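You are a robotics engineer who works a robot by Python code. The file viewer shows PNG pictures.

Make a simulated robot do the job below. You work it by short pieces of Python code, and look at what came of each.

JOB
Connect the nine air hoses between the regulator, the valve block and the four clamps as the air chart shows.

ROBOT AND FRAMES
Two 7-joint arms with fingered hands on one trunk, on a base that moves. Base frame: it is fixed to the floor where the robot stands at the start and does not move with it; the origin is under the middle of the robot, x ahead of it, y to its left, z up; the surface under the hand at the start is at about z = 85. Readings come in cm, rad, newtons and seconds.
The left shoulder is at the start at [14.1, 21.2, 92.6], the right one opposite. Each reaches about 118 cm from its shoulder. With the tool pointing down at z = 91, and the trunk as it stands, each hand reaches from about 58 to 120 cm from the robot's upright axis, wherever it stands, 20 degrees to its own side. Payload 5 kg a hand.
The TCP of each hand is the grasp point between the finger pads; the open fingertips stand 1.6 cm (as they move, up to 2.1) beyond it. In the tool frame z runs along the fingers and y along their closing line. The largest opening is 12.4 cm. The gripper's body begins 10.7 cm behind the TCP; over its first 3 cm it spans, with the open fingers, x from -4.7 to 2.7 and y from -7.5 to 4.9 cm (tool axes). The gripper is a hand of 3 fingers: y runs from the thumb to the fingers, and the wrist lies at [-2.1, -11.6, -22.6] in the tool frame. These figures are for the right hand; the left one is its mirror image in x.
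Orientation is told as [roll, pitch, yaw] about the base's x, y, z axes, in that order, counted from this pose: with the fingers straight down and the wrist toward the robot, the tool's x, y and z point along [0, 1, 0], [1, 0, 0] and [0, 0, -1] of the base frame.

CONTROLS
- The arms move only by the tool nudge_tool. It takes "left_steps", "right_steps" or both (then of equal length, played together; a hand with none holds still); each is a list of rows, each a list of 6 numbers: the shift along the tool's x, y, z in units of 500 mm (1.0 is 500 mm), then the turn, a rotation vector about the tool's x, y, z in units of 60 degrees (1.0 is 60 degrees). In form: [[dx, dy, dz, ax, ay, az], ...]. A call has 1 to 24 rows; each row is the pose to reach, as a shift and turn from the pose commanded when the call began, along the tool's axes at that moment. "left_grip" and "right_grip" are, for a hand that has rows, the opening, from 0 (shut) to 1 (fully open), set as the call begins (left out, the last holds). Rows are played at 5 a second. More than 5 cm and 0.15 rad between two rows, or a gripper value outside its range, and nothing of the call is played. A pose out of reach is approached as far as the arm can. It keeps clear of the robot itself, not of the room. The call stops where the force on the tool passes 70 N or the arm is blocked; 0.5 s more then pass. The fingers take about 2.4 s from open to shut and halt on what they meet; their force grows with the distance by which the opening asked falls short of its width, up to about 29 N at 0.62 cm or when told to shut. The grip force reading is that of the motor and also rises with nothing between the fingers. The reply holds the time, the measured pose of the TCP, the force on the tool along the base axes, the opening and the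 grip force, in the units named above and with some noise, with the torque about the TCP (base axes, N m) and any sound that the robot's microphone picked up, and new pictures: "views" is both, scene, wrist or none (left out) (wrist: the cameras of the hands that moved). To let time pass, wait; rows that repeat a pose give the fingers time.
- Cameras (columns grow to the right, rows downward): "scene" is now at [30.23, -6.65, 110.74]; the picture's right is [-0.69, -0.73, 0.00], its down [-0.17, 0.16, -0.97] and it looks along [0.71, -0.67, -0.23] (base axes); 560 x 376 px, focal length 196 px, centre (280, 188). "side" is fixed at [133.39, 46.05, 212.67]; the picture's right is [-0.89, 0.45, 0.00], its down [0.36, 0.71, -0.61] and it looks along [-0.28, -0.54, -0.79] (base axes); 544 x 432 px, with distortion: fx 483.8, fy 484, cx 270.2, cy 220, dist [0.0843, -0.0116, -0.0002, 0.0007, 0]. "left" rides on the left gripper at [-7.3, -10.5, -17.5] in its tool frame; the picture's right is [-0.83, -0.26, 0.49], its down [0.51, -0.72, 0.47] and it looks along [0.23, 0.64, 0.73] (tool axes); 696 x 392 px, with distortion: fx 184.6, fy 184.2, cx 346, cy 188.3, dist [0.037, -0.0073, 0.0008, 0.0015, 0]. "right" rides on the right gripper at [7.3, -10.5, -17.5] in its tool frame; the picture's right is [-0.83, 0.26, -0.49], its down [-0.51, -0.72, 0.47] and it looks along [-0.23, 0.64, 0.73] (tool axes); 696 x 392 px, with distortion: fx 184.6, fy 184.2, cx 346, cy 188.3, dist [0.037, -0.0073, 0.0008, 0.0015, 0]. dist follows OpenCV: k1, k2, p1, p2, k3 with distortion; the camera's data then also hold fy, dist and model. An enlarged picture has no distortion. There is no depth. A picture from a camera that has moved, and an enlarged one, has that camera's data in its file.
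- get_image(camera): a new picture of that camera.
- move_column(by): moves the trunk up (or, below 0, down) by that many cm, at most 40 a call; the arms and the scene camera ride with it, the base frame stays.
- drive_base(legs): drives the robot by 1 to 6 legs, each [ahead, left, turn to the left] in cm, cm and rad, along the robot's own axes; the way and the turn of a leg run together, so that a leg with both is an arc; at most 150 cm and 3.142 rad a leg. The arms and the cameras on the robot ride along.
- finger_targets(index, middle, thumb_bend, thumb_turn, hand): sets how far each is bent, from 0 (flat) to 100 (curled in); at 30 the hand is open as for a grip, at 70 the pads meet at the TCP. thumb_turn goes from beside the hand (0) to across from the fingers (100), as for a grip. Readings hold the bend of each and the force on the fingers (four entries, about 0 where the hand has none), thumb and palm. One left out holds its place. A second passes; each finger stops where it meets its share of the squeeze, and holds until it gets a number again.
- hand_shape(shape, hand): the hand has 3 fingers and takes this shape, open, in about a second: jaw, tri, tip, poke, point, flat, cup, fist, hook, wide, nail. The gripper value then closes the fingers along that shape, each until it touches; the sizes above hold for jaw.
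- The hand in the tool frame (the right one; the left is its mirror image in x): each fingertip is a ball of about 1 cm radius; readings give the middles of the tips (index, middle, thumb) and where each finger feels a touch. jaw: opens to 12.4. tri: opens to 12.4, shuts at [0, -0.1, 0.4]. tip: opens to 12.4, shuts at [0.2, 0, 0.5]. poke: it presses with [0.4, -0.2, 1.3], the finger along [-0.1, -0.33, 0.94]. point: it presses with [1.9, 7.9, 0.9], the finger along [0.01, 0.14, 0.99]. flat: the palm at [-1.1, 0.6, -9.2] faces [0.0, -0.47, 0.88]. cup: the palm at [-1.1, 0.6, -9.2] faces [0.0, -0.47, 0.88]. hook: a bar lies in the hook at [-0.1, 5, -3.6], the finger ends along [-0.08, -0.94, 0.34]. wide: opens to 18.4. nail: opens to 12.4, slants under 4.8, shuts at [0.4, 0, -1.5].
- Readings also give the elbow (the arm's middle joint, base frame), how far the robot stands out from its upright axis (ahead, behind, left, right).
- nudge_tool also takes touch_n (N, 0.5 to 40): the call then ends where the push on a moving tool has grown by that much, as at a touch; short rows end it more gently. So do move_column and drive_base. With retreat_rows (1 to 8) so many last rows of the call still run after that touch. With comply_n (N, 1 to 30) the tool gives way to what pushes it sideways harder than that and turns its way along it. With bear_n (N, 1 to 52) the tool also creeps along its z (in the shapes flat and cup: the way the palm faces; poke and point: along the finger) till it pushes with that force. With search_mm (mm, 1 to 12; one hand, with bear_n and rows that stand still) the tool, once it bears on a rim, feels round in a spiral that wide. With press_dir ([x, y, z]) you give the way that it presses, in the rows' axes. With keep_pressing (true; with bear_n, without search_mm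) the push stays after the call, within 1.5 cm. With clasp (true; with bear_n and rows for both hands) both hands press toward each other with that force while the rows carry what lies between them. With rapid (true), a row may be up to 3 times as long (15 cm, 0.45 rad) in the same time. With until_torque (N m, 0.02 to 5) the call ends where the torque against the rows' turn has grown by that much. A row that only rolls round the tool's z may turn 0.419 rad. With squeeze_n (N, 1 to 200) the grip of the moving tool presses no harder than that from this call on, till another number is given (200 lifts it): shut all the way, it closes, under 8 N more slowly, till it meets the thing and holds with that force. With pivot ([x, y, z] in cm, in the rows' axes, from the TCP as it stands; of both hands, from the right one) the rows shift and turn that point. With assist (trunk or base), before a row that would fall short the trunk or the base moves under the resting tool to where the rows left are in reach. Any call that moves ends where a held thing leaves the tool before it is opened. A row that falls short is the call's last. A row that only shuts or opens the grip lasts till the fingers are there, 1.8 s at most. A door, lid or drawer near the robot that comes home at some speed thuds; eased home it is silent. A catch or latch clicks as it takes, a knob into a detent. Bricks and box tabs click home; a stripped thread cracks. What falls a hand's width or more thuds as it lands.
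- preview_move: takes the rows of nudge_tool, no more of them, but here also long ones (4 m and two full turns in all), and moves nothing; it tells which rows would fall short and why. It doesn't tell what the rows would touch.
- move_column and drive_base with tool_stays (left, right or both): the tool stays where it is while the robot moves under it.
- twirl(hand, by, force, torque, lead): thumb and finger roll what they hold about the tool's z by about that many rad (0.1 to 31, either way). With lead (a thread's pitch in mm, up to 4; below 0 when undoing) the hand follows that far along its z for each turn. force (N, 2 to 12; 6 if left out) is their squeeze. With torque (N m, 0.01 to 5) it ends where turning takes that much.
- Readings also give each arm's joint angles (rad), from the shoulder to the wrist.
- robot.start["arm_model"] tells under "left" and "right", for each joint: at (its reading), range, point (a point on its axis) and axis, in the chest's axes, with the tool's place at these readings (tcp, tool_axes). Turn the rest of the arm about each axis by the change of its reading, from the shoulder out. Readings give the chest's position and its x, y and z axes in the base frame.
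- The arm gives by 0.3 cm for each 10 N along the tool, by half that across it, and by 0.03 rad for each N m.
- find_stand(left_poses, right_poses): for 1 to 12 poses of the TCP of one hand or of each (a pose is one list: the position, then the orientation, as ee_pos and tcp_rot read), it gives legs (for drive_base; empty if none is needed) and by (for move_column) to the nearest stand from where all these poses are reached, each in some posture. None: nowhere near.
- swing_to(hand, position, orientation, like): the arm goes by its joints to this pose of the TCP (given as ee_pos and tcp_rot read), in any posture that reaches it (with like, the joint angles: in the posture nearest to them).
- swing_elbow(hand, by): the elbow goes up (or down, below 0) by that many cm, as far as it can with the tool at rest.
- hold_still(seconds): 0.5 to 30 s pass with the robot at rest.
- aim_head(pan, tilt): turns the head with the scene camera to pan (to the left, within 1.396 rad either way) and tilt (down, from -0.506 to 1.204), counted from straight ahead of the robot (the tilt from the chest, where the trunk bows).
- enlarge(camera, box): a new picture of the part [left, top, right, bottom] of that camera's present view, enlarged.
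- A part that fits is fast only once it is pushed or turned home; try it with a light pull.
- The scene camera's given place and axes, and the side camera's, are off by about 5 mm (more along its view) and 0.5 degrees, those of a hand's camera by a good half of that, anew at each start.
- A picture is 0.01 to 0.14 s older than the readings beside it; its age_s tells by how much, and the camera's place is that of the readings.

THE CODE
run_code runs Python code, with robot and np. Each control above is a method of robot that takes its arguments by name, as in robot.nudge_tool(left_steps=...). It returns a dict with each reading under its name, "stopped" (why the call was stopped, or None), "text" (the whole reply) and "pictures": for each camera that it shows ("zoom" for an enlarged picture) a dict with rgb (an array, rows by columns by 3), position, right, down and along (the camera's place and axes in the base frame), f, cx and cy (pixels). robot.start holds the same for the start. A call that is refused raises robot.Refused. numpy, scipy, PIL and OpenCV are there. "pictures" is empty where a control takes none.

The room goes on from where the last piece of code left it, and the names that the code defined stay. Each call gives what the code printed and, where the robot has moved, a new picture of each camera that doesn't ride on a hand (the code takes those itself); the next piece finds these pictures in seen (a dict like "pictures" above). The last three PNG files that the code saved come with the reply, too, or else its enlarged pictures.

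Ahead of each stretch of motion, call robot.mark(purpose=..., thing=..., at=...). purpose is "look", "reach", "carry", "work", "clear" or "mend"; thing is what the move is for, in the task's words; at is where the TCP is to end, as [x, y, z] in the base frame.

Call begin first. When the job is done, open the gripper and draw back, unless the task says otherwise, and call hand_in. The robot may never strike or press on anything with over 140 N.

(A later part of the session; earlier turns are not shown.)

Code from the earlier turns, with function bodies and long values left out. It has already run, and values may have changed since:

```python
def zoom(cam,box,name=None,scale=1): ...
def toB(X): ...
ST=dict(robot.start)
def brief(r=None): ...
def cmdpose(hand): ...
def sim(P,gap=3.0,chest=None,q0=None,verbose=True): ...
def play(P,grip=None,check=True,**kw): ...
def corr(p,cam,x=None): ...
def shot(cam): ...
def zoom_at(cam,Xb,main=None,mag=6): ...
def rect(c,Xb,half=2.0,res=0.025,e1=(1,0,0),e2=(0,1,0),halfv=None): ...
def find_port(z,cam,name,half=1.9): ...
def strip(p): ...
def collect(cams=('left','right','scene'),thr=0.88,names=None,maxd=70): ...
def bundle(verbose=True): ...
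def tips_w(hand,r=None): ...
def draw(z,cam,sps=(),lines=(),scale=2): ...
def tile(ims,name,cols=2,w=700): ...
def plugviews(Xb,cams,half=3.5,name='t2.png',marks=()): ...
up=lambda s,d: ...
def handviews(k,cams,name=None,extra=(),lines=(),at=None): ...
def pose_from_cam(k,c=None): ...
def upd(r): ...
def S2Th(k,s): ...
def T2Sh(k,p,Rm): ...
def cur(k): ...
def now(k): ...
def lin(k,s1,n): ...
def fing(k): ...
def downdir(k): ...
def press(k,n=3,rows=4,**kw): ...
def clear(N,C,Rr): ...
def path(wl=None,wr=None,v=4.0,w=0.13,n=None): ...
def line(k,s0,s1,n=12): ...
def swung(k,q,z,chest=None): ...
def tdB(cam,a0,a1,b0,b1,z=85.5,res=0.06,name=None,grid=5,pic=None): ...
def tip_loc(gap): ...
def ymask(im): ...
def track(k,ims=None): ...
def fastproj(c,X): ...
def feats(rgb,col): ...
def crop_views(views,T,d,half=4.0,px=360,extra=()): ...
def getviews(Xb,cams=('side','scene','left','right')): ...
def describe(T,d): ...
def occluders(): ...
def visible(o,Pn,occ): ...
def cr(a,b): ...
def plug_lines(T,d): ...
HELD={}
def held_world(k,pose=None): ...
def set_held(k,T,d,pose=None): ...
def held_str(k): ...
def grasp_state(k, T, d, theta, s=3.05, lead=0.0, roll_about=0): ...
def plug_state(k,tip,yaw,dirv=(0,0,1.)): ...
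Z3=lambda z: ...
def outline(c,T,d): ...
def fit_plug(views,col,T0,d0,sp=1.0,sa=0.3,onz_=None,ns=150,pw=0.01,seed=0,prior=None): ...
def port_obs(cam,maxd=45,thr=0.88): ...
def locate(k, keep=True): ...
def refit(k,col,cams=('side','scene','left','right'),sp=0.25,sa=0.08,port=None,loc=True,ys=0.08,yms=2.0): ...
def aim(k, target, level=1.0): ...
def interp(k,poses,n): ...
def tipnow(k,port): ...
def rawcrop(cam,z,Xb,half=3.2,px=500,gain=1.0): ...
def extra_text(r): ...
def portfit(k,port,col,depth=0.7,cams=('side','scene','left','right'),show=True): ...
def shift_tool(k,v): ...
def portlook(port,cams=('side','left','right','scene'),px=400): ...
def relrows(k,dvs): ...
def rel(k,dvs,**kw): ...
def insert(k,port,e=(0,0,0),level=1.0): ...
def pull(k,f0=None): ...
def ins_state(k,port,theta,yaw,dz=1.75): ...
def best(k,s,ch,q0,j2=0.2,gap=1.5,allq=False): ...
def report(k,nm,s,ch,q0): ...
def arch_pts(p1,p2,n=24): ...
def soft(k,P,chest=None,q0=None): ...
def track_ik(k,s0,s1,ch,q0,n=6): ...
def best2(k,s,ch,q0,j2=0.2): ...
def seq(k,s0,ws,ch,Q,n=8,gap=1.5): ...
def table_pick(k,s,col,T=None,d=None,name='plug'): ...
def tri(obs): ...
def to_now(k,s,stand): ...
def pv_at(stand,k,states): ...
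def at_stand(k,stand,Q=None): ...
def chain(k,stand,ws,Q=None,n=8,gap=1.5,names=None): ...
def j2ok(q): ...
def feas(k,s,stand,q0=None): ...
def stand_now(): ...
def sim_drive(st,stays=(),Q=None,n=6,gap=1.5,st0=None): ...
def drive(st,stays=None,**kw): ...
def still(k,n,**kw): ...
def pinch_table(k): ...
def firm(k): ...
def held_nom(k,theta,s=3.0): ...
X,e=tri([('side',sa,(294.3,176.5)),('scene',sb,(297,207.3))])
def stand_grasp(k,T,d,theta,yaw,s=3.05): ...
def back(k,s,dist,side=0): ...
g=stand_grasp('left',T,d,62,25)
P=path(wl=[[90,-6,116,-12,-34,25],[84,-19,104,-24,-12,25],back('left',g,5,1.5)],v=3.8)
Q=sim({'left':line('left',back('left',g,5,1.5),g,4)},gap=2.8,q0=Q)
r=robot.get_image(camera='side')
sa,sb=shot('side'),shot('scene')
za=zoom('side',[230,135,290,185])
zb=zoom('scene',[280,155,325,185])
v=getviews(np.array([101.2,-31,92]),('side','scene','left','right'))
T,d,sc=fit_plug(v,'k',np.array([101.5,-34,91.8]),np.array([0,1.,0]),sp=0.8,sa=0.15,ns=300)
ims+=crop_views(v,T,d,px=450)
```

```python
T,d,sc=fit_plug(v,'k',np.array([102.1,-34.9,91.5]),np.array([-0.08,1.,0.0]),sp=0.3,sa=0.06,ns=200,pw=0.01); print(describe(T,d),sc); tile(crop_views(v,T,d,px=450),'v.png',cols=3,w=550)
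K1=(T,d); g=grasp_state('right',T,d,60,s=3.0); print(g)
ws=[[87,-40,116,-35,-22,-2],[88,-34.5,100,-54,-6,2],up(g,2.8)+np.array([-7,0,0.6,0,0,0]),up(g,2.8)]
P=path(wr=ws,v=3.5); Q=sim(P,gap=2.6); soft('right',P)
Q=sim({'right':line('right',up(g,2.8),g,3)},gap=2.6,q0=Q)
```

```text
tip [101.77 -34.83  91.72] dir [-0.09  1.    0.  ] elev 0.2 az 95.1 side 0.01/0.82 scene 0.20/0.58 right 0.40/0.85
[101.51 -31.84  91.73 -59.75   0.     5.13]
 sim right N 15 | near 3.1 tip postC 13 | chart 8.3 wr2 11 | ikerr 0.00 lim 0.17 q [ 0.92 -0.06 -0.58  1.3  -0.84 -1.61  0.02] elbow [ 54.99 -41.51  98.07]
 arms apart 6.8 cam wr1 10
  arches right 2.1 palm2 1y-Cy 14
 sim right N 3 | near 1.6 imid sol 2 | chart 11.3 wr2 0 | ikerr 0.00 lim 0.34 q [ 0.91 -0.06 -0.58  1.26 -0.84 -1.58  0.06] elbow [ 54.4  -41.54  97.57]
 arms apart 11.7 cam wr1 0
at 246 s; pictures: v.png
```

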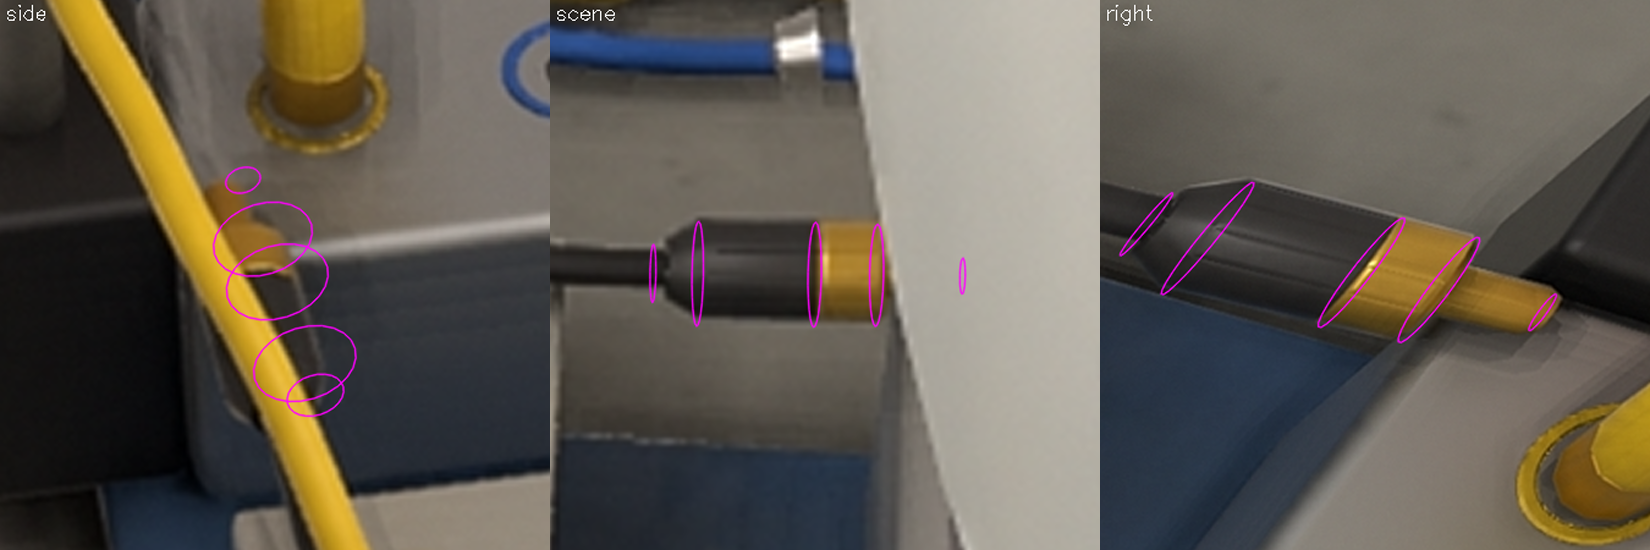

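```python
robot.mark(purpose='mend',thing='black hose plug',at=P['right'][-1][0].tolist())
r=play(P,grip={'right':0.22}); brief(); fing('right')
try: pose,dx=locate('right',keep=False)
except Exception as e: print('locate',e)
v=getviews(T+2*d,('right','scene','left','side')); vv=[x for x in v if x[0] in('right','left')]
T,d,sc=fit_plug(vv,'k',K1[0],K1[1],sp=0.3,sa=0.08,ns=200,pw=0.006); print(describe(T,d),sc); tile(crop_views(v,T,d,px=450),'v.png',cols=4,w=450)
```

```text
t 249.1 stopped None base [9.38, -33.08, -0.194] chest [10.75, -33.42, 134.53] bow 15.3
  left tcpB [ 94.66   8.61 116.53] F [0.6, -0.2, -0.2] gap 2.53 grip 0.0 elbowB [ 38.72  20.7  100.54] q [ 0.76  0.6  -0.37  2.07 -0.2  -1.19  0.89]
  right tcpB [101.47 -31.34  94.88] F [-0.3, -0.2, 1.2] gap 2.69 grip 0.0 elbowB [ 56.13 -42.69  98.43] q [ 0.94 -0.03 -0.63  1.29 -0.79 -1.64  0.05]
right S [101.4  -31.66  94.41 -59.93  -0.06   4.86] gap 2.69 grip 0.0 tips [0.17, 2.28, 0.45] [0.06, -2.39, 0.38] ff 0.0 0.0 touch None F [-0.3, -0.2, 1.2]
right ports ['3b', '2y', '2b'] shift [ 0.03  0.1  -0.12] | vs cmd [-0.16  0.2  -0.44]
tip [101.92 -34.66  91.6 ] dir [-0.1  1.  -0. ] elev -0.2 az 95.7 right 0.22/0.72
at 249 s; pictures: scene, side, v.png
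```

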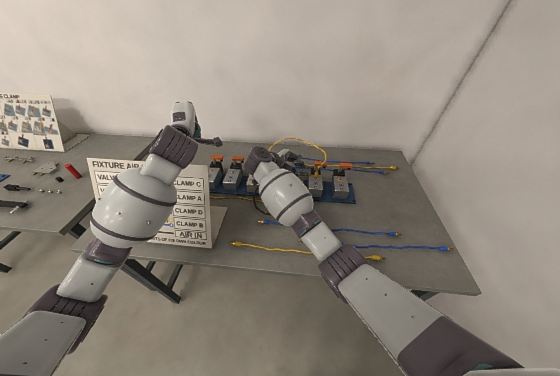

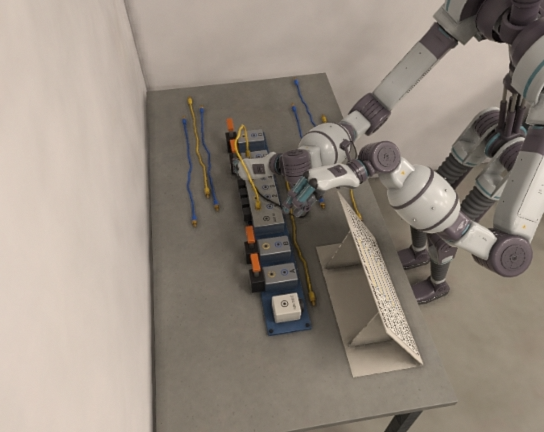

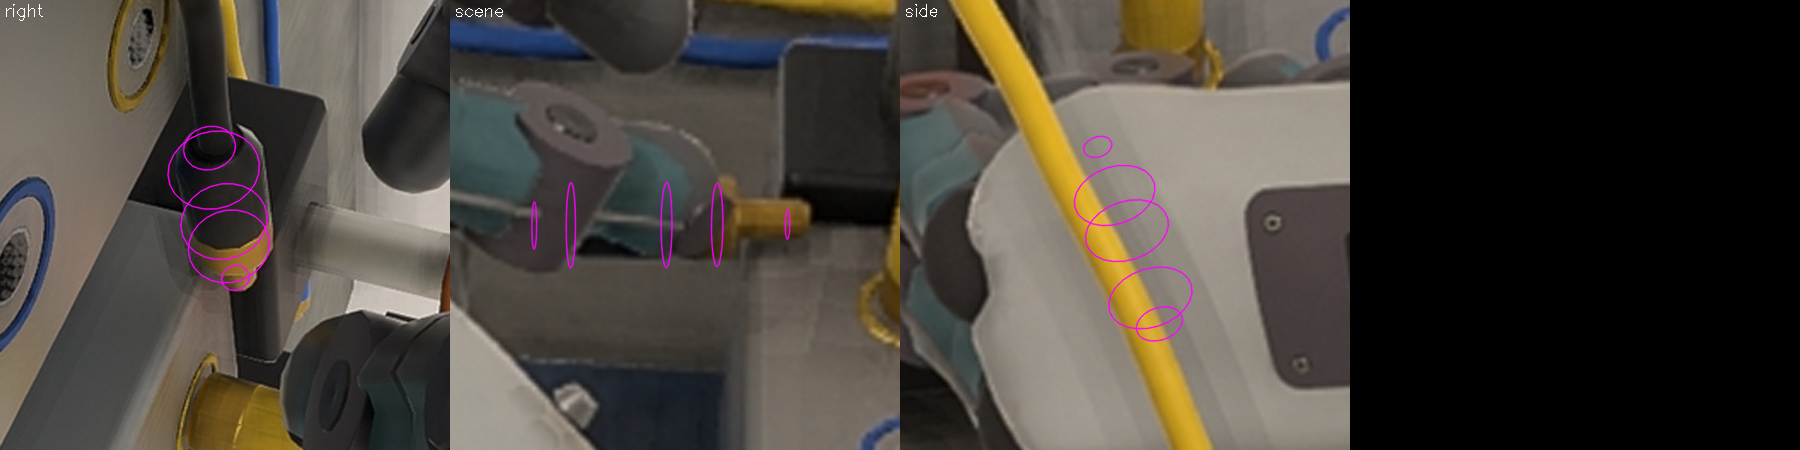

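```python
s=cur('right')+np.array([0.42,-0.4,-2.62,0,0,0.8])
robot.mark(purpose='mend',thing='black hose plug',at=S2Th('right',s)[0].tolist())
r=play({'right':lin('right',s,3)}); fing('right'); ims=handviews('right',('right',))
still('right',2,right_grip=0,squeeze_n=12); fing('right'); ims+=handviews('right',('right','scene'))
tile(ims,'v.png',cols=3,w=620)
```

```text
right S [102.02 -32.1   91.84 -59.87  -0.17   5.94] gap 2.69 grip 0.1 tips [0.17, 2.28, 0.45] [0.06, -2.39, 0.38] ff 0.1 0.1 touch None F [-0.5, 0.9, 0.5]
right S [102.02 -32.22  91.97 -59.87  -0.17   5.94] gap 0.94 grip 10.0 tips [0.29, 1.33, 0.51] [0.07, -1.58, 0.28] ff 7.4 7.0 touch [[0.41, 0.63, 0.68], None, [0.26, -0.75, 0.51]] F [0.14, 0.14, 0.23]
at 252 s; pictures: scene, side, v.png
```

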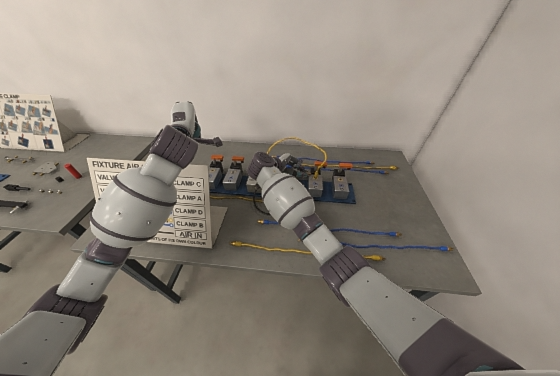

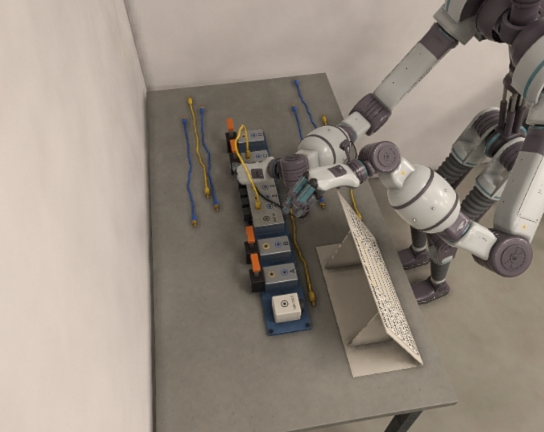

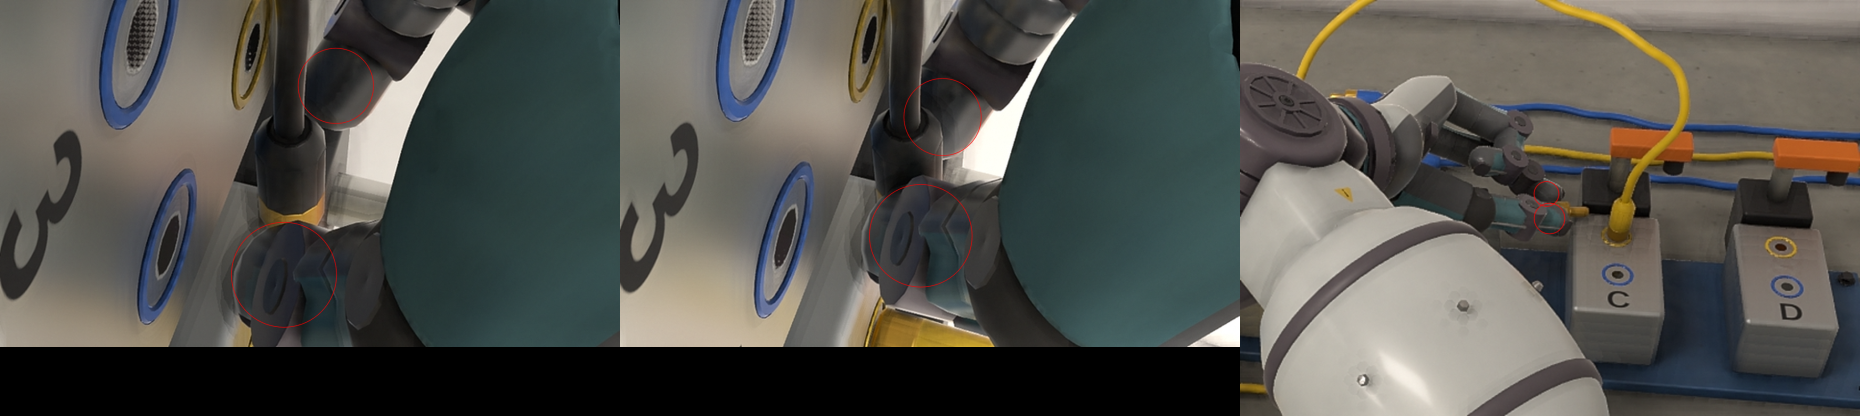

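```python
def wedge(k,theta):
    ft=np.array(ST[k+'_fingertips']); tc=ST.get(k+'_touch'); sx=1 if k=='right' else -1
    n=np.array([sx*np.sin(np.radians(theta)),0,np.cos(np.radians(theta))]); d=np.array([sx*np.cos(np.radians(theta)),0,-np.sin(np.radians(theta))])
    if not tc or tc[0] is None or tc[2] is None: return 'no touch'
    v0=np.array(tc[0])-ft[0]; v2=np.array(tc[2])-ft[2]
    f=lambda v,e:np.degrees(np.arcsin(v@e/np.linalg.norm(v)))
    return 'wedge idx %.0f thb %.0f | along idx %.0f thb %.0f'%(f(v0,n),f(v2,n),f(v0,d),f(v2,d))
print(wedge('right',60))
s=cur('right')+np.array([-0.1,0,-0.5,0,0,0])
r=play({'right':[cmdpose('right')]+lin('right',s,2)},grip={'right':0.15}); fing('right')
still('right',2,right_grip=0,squeeze_n=12); fing('right'); print(wedge('right',60)); ims=ims[1:2]+handviews('right',('right','scene'))
tile(ims,'v.png',cols=3,w=620)
```

```text
wedge idx 15 thb 18 | along idx -7 thb -7
right S [101.95 -32.1   91.24 -59.76  -0.17   5.94] gap 1.75 grip 0.2 tips [0.24, 1.86, 0.58] [-0.05, -1.92, 0.29] ff 0.0 0.0 touch None F [-0.1, 0.0, 0.4]
right S [101.96 -32.09  91.22 -59.76  -0.17   5.94] gap 1.1 grip 12.0 tips [0.35, 1.3, 0.47] [-0.02, -1.56, 0.29] ff 11.0 10.9 touch [[0.1, 0.67, 0.4], None, [-0.04, -0.8, 0.32]] F [0.08, 0.02, 0.44]
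wedge idx -22 thb -0 | along idx -5 thb -3
at 255 s; pictures: scene, side, v.png
```

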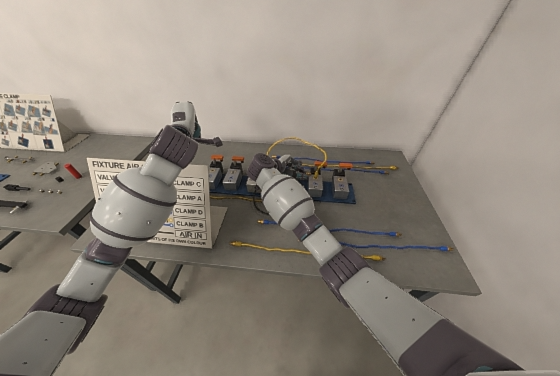

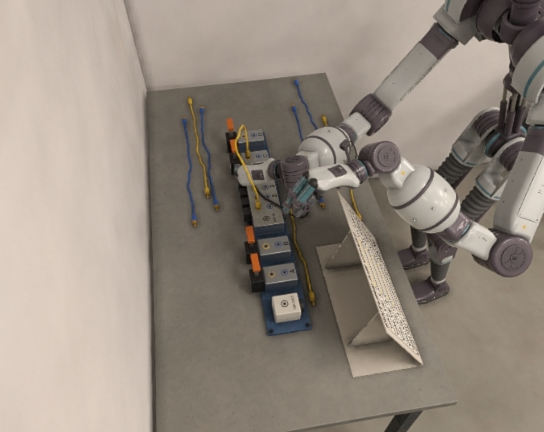

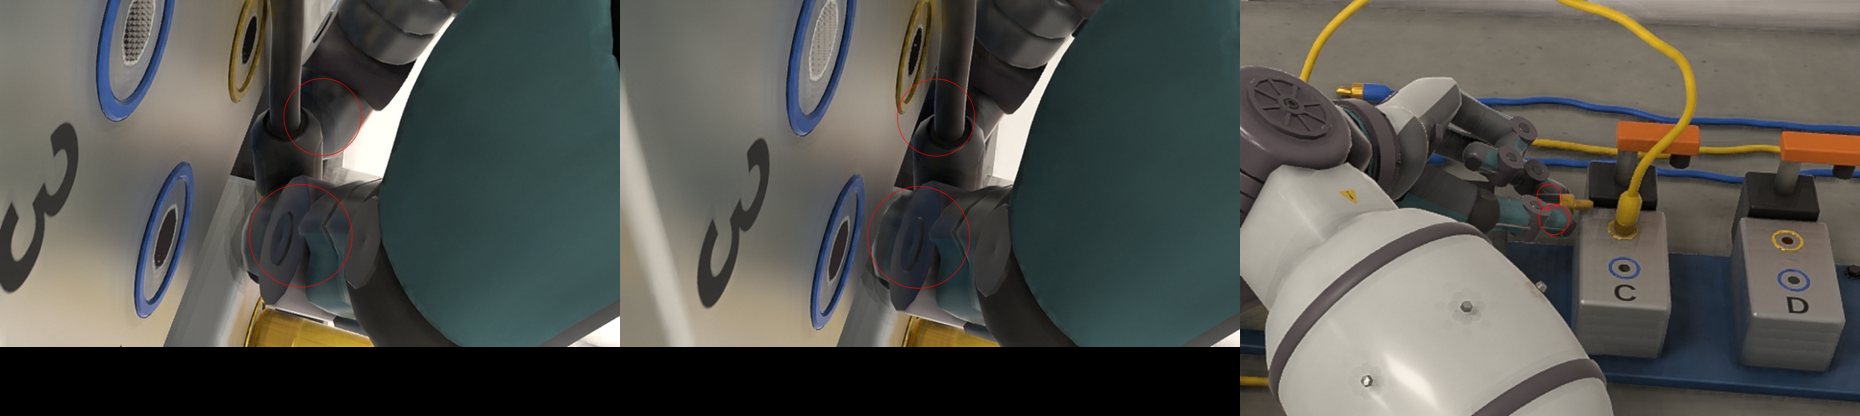

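```python
FT=[]
def wedge(k,theta,acc=None):
    ft=np.array(ST[k+'_fingertips']); tc=ST.get(k+'_touch'); sx=1 if k=='right' else -1
    n=np.array([sx*np.sin(np.radians(theta)),0,np.cos(np.radians(theta))]); d=np.array([sx*np.cos(np.radians(theta)),0,-np.sin(np.radians(theta))])
    if not tc or tc[0] is None or tc[2] is None: return 'no touch'
    v0=np.array(tc[0])-ft[0]; v2=np.array(tc[2])-ft[2]
    f=lambda v,e:np.degrees(np.arcsin(v@e/np.linalg.norm(v)))
    m=(np.array(tc[0])+np.array(tc[2]))/2
    return 'wedge idx %.0f thb %.0f | along idx %.0f thb %.0f | contact mid n %.2f (centres %.2f)'%(f(v0,n),f(v2,n),f(v0,d),f(v2,d),m@n,(ft[0]+ft[2])@n/2)
print(wedge('right',60))
for sq in (18,24,28):
    still('right',1,right_grip=0,squeeze_n=sq); fing('right'); print('   ',wedge('right',60))
ims=ims[1:2]+handviews('right',('right',)); tile(ims,'v.png',cols=2,w=800)
```

```text
wedge idx -22 thb -0 | along idx -5 thb -3 | contact mid n 0.21 (centres 0.33)
right S [101.96 -32.09  91.23 -59.87  -0.17   5.94] gap 1.04 grip 18.0 tips [0.52, 1.36, 0.52] [-0.02, -1.56, 0.29] ff 15.3 15.7 touch [[0.2, 0.7, 0.36], None, [-0.02, -0.8, 0.28]] F [0.1, 0.11, -0.08]
    wedge idx -28 thb -0 | along idx -2 thb 1 | contact mid n 0.24 (centres 0.42)
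right S [101.95 -32.08  91.22 -59.76  -0.17   5.94] gap 0.96 grip 23.6 tips [0.32, 1.31, 0.59] [-0.07, -1.59, 0.34] ff 20.8 20.7 touch [[0.09, 0.74, 0.4], None, [-0.11, -0.83, 0.23]] F [-0.13, 0.0, 0.14]
    wedge idx -27 thb -7 | along idx 4 thb 6 | contact mid n 0.15 (centres 0.34)
right S [101.95 -32.08  91.22 -59.76  -0.17   5.94] gap 0.84 grip 28.0 tips [0.36, 1.2, 0.52] [-0.07, -1.59, 0.34] ff 24.8 24.9 touch [[0.07, 0.75, 0.41], None, [-0.12, -0.82, 0.29]] F [-0.26, 0.37, 0.02]
    wedge idx -34 thb -5 | along idx -5 thb 1 | contact mid n 0.15 (centres 0.34)
at 257 s; pictures: scene, side, v.png
```

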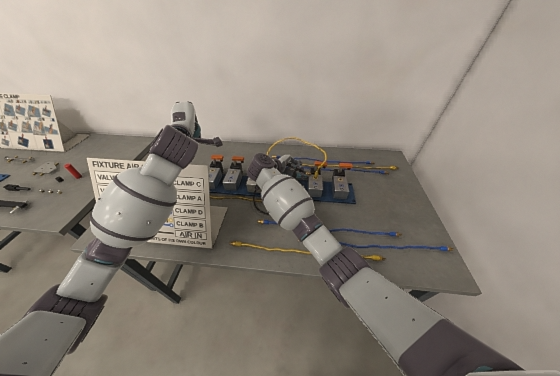

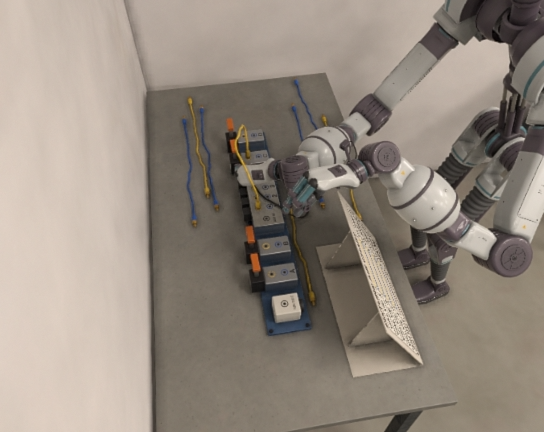

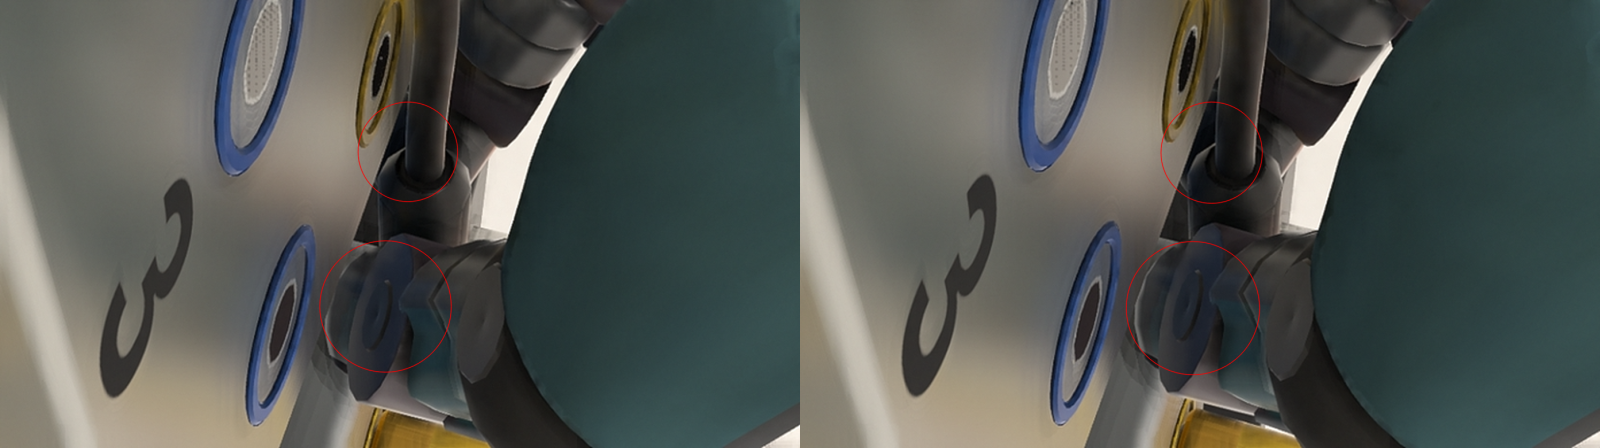

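```python
s=cur('right')+np.array([0,0,0.33,0,0,0])
r=play({'right':[cmdpose('right')]*2+lin('right',s,1)},grip={'right':0.14}); fing('right')
still('right',2,right_grip=0,squeeze_n=14); fing('right'); print('   ',wedge('right',60))
still('right',2,right_grip=0,squeeze_n=28); fing('right'); print('   ',wedge('right',60))
ims=handviews('right',('right','scene')); tile(ims,'v.png',cols=2,w=800)
```

```text
right S [101.9  -32.18  91.53 -59.76  -0.17   6.06] gap 1.91 grip 0.0 tips [0.18, 1.83, 0.51] [0.03, -1.96, 0.3] ff 0.1 0.0 touch None F [-0.4, 0.3, 0.5]
right S [101.91 -32.17  91.53 -59.87  -0.17   5.94] gap 1.13 grip 13.8 tips [0.35, 1.32, 0.41] [-0.01, -1.66, 0.25] ff 12.1 11.8 touch [[0.31, 0.61, 0.48], None, [0.09, -0.74, 0.32]] F [0.12, 0.21, 0.12]
    wedge idx 0 thb 8 | along idx -6 thb -1 | contact mid n 0.37 (centres 0.31)
right S [101.9  -32.17  91.54 -59.87  -0.17   5.94] gap 1.05 grip 28.0 tips [0.5, 1.28, 0.52] [-0.26, -1.43, 0.19] ff 24.1 24.0 touch [[0.44, 0.72, 0.42], None, [0.08, -0.72, 0.31]] F [0.17, 0.1, 0.36]
    wedge idx -10 thb 26 | along idx 6 thb 5 | contact mid n 0.41 (centres 0.28)
at 261 s; pictures: scene, side, v.png
```

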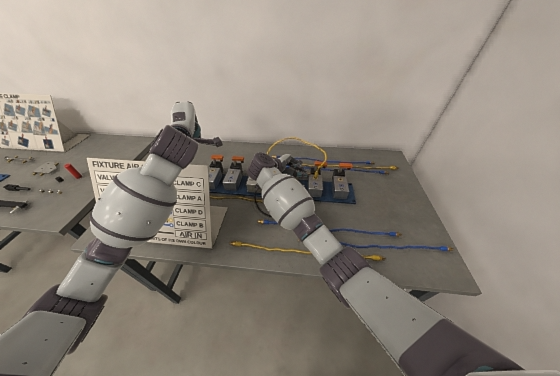

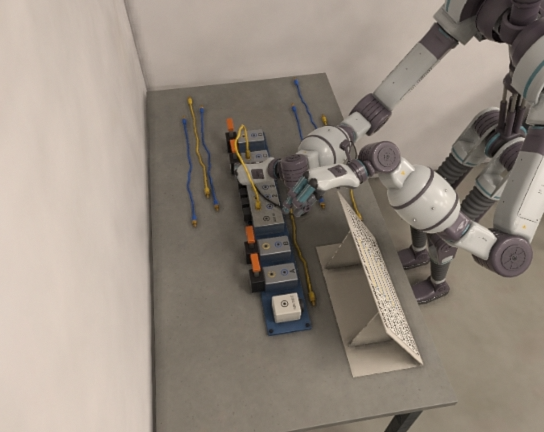

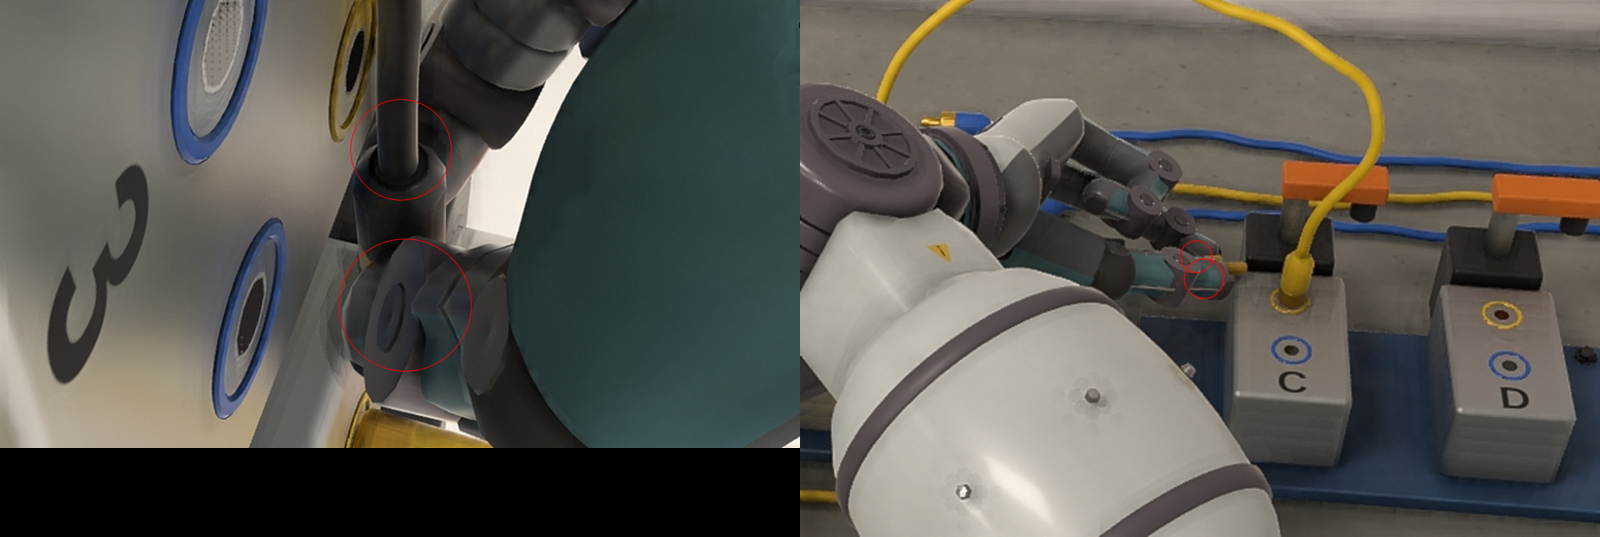

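```python
CTX={'left':-0.15,'right':0.15}; CT=np.array([0,-0.1,0.45]); held_nom('right',60,2.95)
ws=[[101.2,-31.2,94.3,-60,-1,5],[93,-32.5,96,-58,-3,4],[86,-44,97.5,-52,-4,0],[85,-58,101,-46,-6,0],[85,-67,106,-40,-8,0]]
P=path(wr=ws,v=3.0); Q=sim(P,gap=0.8)
robot.mark(purpose='carry',thing='black hose',at=P['right'][-1][0].tolist())
r=play(P); brief(); fing('right'); print(wedge('right',60))
ims=handviews('right',('right',)); ims.append(tdB('side',62,104,-70,0,res=0.08)); ims.append(np.asarray(zoom('scene',[220,140,380,260])['rgb']).astype(np.uint8)); ims.append(np.asarray(zoom('side',[240,70,370,210])['rgb']).astype(np.uint8)); tile(ims,'v.png',cols=2,w=750)
```

```text
sim right N 19 | near 2.1 imid valve 0 | chart 8.7 wr2 4 | ikerr 0.00 lim 0.18 q [ 0.54  0.44 -0.03  2.2  -0.26 -1.71 -0.15] elbow [ 41.63 -67.96  93.21]
 arms apart 7.5 cam wr1 4
t 265.6 stopped None base [9.38, -33.07, -0.194] chest [10.76, -33.39, 134.53] bow 15.3
  left tcpB [ 94.64   8.64 116.52] F [-0.6, -0.5, 0.1] gap 2.53 grip 0.0 elbowB [ 38.91  20.79 100.53] q [ 0.76  0.61 -0.37  2.07 -0.2  -1.19  0.89]
  right tcpB [ 85.08 -66.39 106.49] F [-0.5, -0.4, 0.4] gap 1.0 grip 12.9 elbowB [ 41.55 -65.64  92.46] q [ 0.54  0.38  0.    2.2  -0.3  -1.7  -0.2 ]
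right S [ 85.04 -66.56 106.04 -39.76  -8.14  -0.3 ] gap 1.0 grip 12.9 tips [0.34, 1.34, 0.48] [0.19, -1.53, 0.31] ff 11.2 10.1 touch [[0.41, 0.6, 0.54], None, [0.37, -0.77, 0.55]] F [-0.5, -0.4, 0.4]
wedge idx 7 thb 20 | along idx -1 thb -8 | contact mid n 0.61 (centres 0.43)
at 266 s; pictures: scene, side, v.png
```

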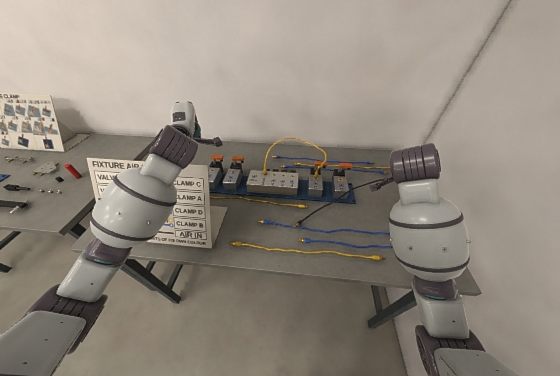

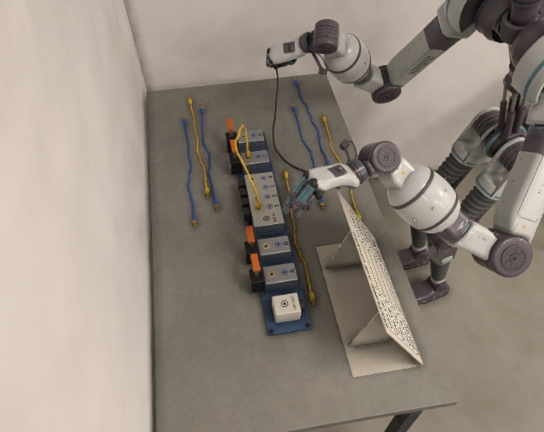

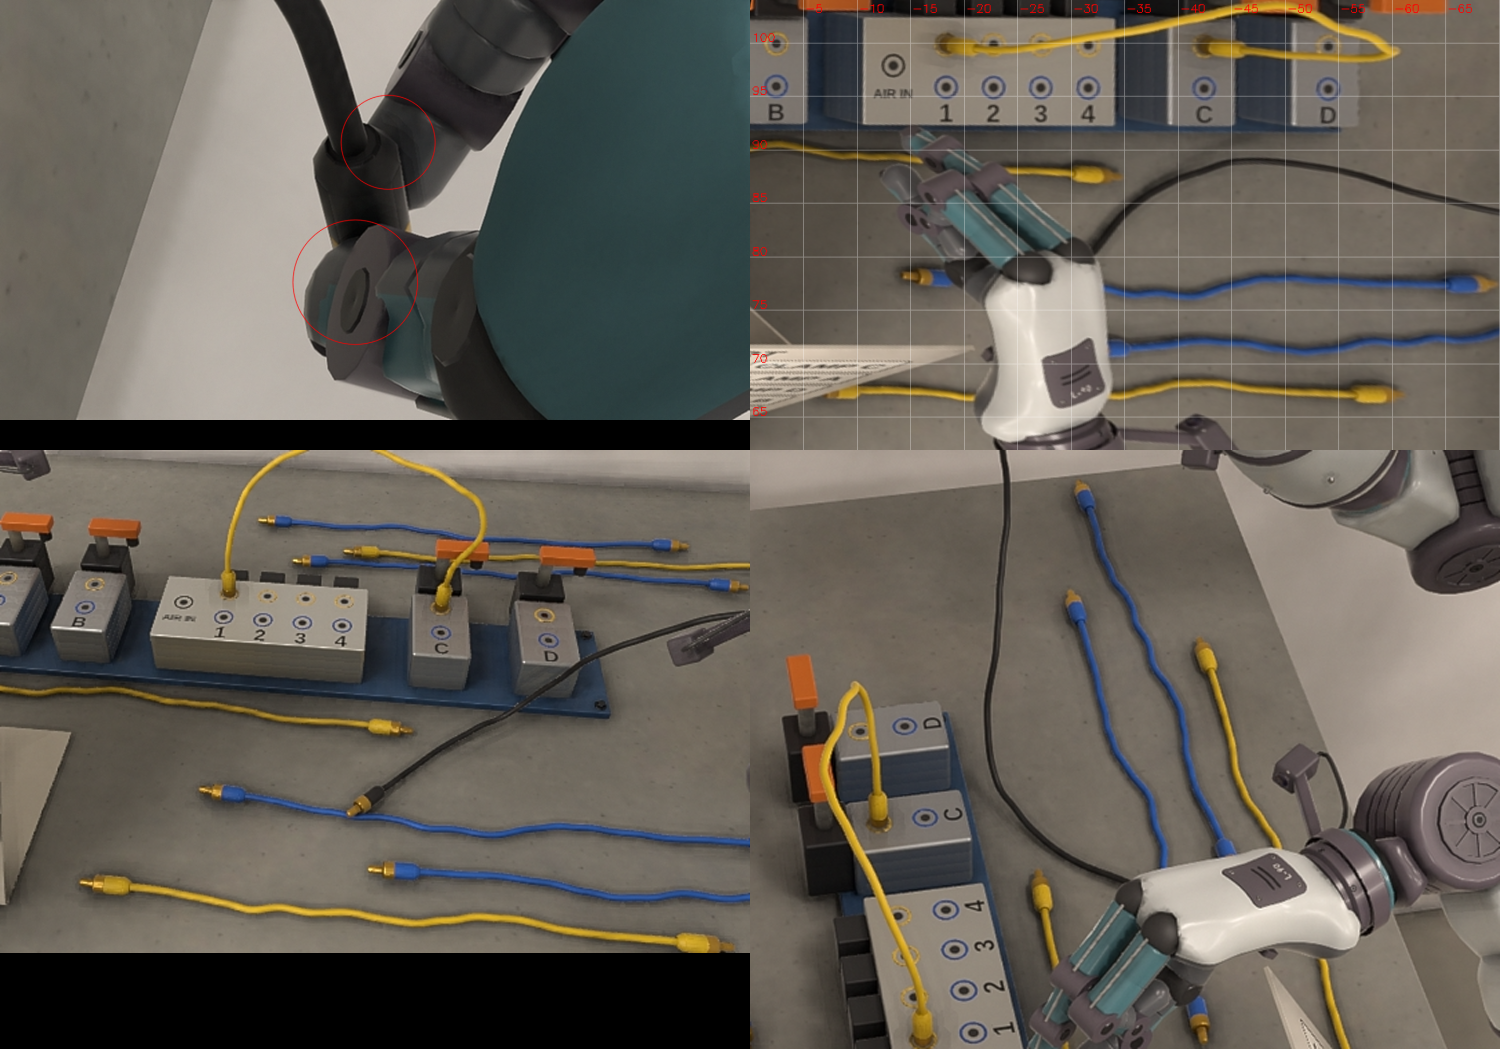

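```python
T0,d0=held_world('right'); v=getviews(T0+2.5*d0,('side','scene','right','left')); print([c for c,_ in v])
ims=crop_views(v,T0,d0,px=600,half=3.0); tile(ims,'v.png',cols=3,w=620)
```

```text
['side', 'scene', 'right']
at 266 s; pictures: v.png
```

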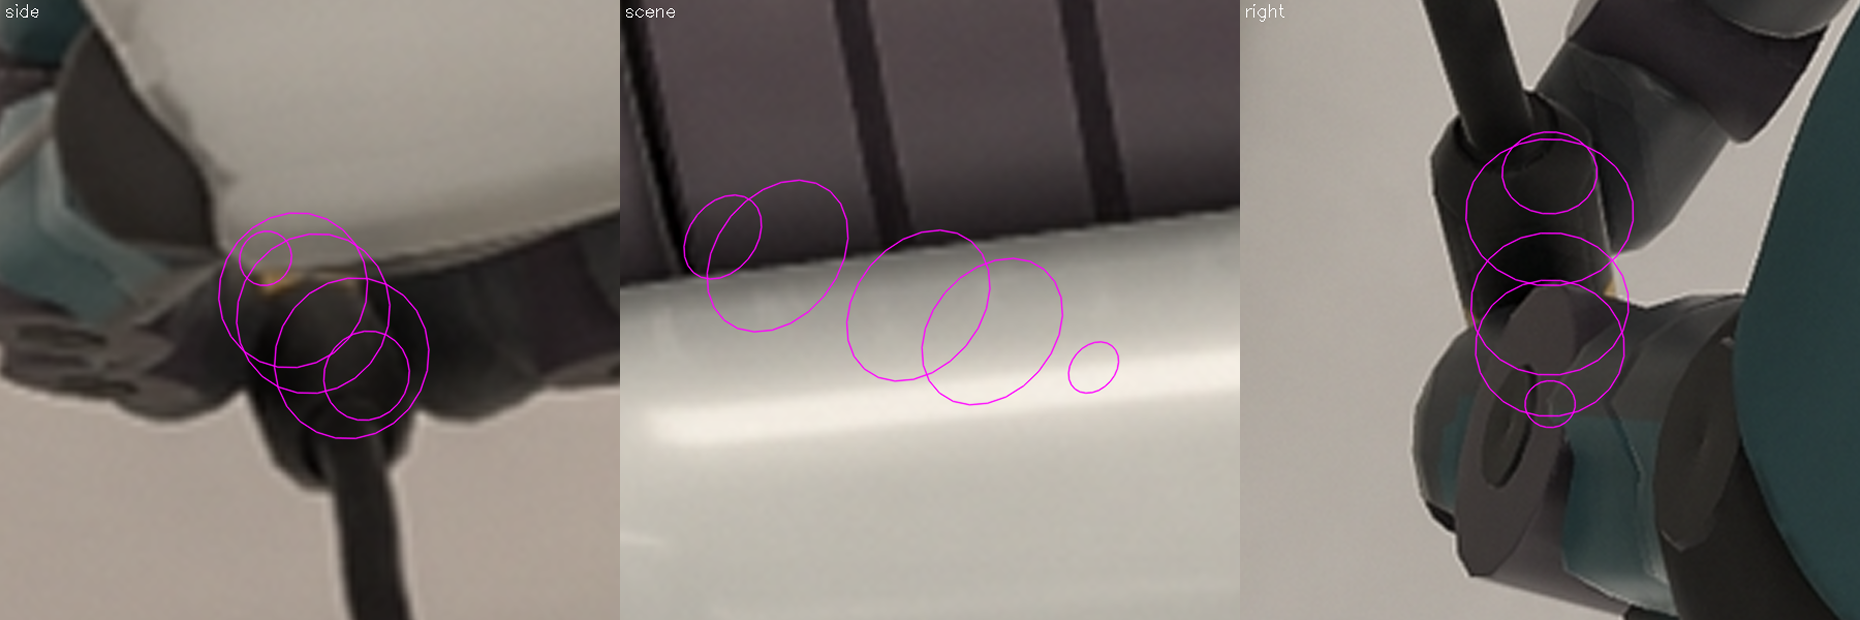

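```python
held_nom('right',53,2.9)
ws=[[85.5,-67,112,-55,-14,4],[86,-65,120,-64,-22,8]]
P=path(wr=ws,v=2.5); Q=sim(P,gap=0.8)
robot.mark(purpose='carry',thing='black hose',at=P['right'][-1][0].tolist())
r=play(P); brief(); fing('right'); print(wedge('right',53))
ims=handviews('right',('right',)); ims.append(np.asarray(zoom('left',[380,150,696,392])['rgb']).astype(np.uint8)); ims.append(np.asarray(zoom('scene',[240,160,380,260])['rgb']).astype(np.uint8)); ims.append(np.asarray(zoom('side',[260,110,360,210])['rgb']).astype(np.uint8)); tile(ims,'v.png',cols=2,w=750)
```

```text
sim right N 7 | near 9.8 fa33 table 0 | chart 44.5 wr2 6 | ikerr 0.00 lim 0.22 q [ 0.64  0.49 -0.21  2.29 -0.61 -1.6  -0.26] elbow [ 45.44 -69.21  95.67]
 arms apart 34.2 cam wr2 6
t 267.8 stopped None base [9.38, -33.08, -0.194] chest [10.86, -33.45, 134.68] bow 15.4
  left tcpB [ 94.66   8.62 116.52] F [-0.2, 0.4, -0.2] gap 2.53 grip 0.1 elbowB [ 39.06  20.75 100.52] q [ 0.77  0.6  -0.37  2.07 -0.2  -1.2   0.89]
  right tcpB [ 85.99 -64.7  120.28] F [0.2, 0.3, -0.3] gap 1.0 grip 12.8 elbowB [ 45.59 -68.92  95.56] q [ 0.65  0.48 -0.21  2.29 -0.61 -1.61 -0.27]
right S [ 86.06 -65.03 119.93 -63.94 -21.72   7.95] gap 1.0 grip 12.8 tips [0.34, 1.34, 0.48] [0.13, -1.61, 0.38] ff 10.7 9.9 touch [[0.31, 0.53, 0.48], None, [0.28, -0.78, 0.5]] F [0.2, 0.3, -0.3]
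wedge idx -2 thb 13 | along idx -1 thb -0 | contact mid n 0.53 (centres 0.45)
at 270 s; pictures: scene, side, v.png
```

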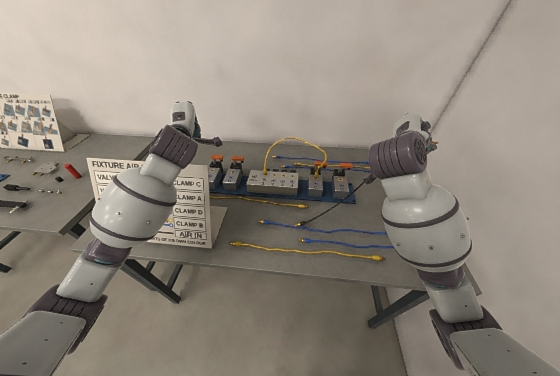

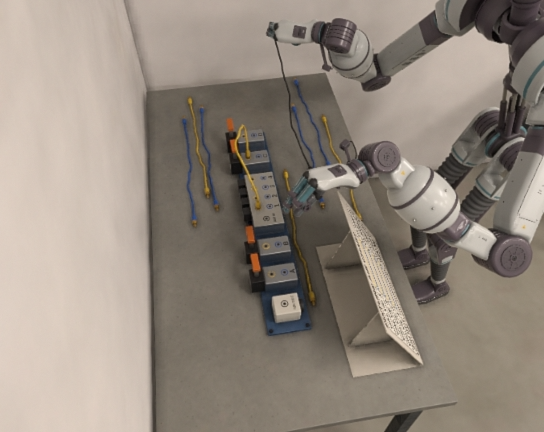

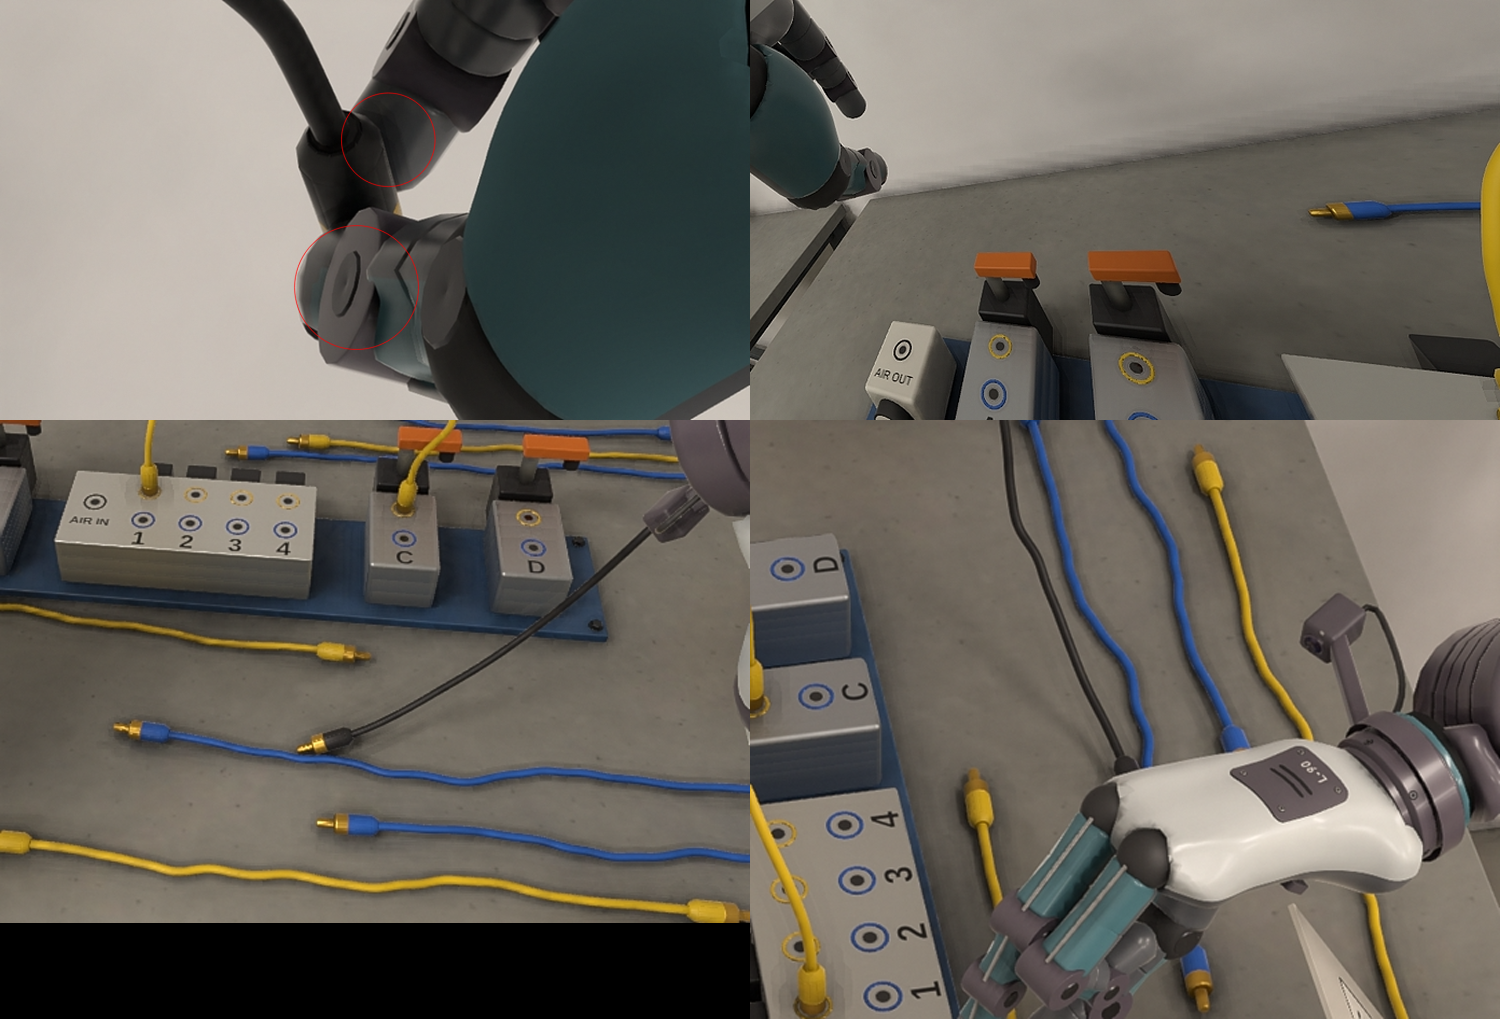

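```python
v=getviews(np.array([77.8,-31,86]),('scene','left','right','side')); print([c for c,_ in v])
vv=[x for x in v if x[0]!='side']
T,d,sc=fit_plug(vv,'k',np.array([77.2,-28.8,85.3]),np.array([0.25,-0.92,0.3]),sp=0.6,sa=0.15,ns=250,pw=0.005,prior=lambda T,d:((T[2]-85.3)/0.08)**2); print(describe(T,d),sc); ims=crop_views(v,T,d,px=450)
ims+=handviews('right',('right',)); tile(ims,'v.png',cols=3,w=550); K2=(T,d)
g=grasp_state('left',T,d,60,s=3.0); print(g)
P=path(wl=[[89,-8,115,0,-34,22],[81,-24,103,25,-12,g[5]],back('left',g,3.5)],v=3.8); Q=sim(P,gap=2.8)
Q=sim({'left':line('left',back('left',g,3.5),g,4)},gap=2.8,q0=Q)
```

```text
['scene', 'side']
tip [ 77.84 -28.92  85.3 ] dir [ 0.16 -0.93  0.33] elev 19.0 az -80.1 scene 0.30/0.85
[ 78.33 -31.71  86.28  40.96   0.     9.88]
 sim left N 16 | near 4.9 imid table 15 | chart 6.1 tMCP 2 | ikerr 0.00 lim 0.00 q [ 0.72 -0.19 -0.91  1.58 -0.75 -1.99  0.39] elbow [ 43.14 -16.75  93.23]
 arms apart -1.9 wr2 cam 13
 sim left N 4 | near 2.3 imid table 3 | chart 18.6 el2 3 | ikerr 0.00 lim 0.03 q [ 0.68 -0.14 -0.91  1.59 -0.74 -1.95  0.41] elbow [ 41.73 -14.71  92.06]
 arms apart -0.0 wr2 fa14 0
at 270 s; pictures: v.png
```

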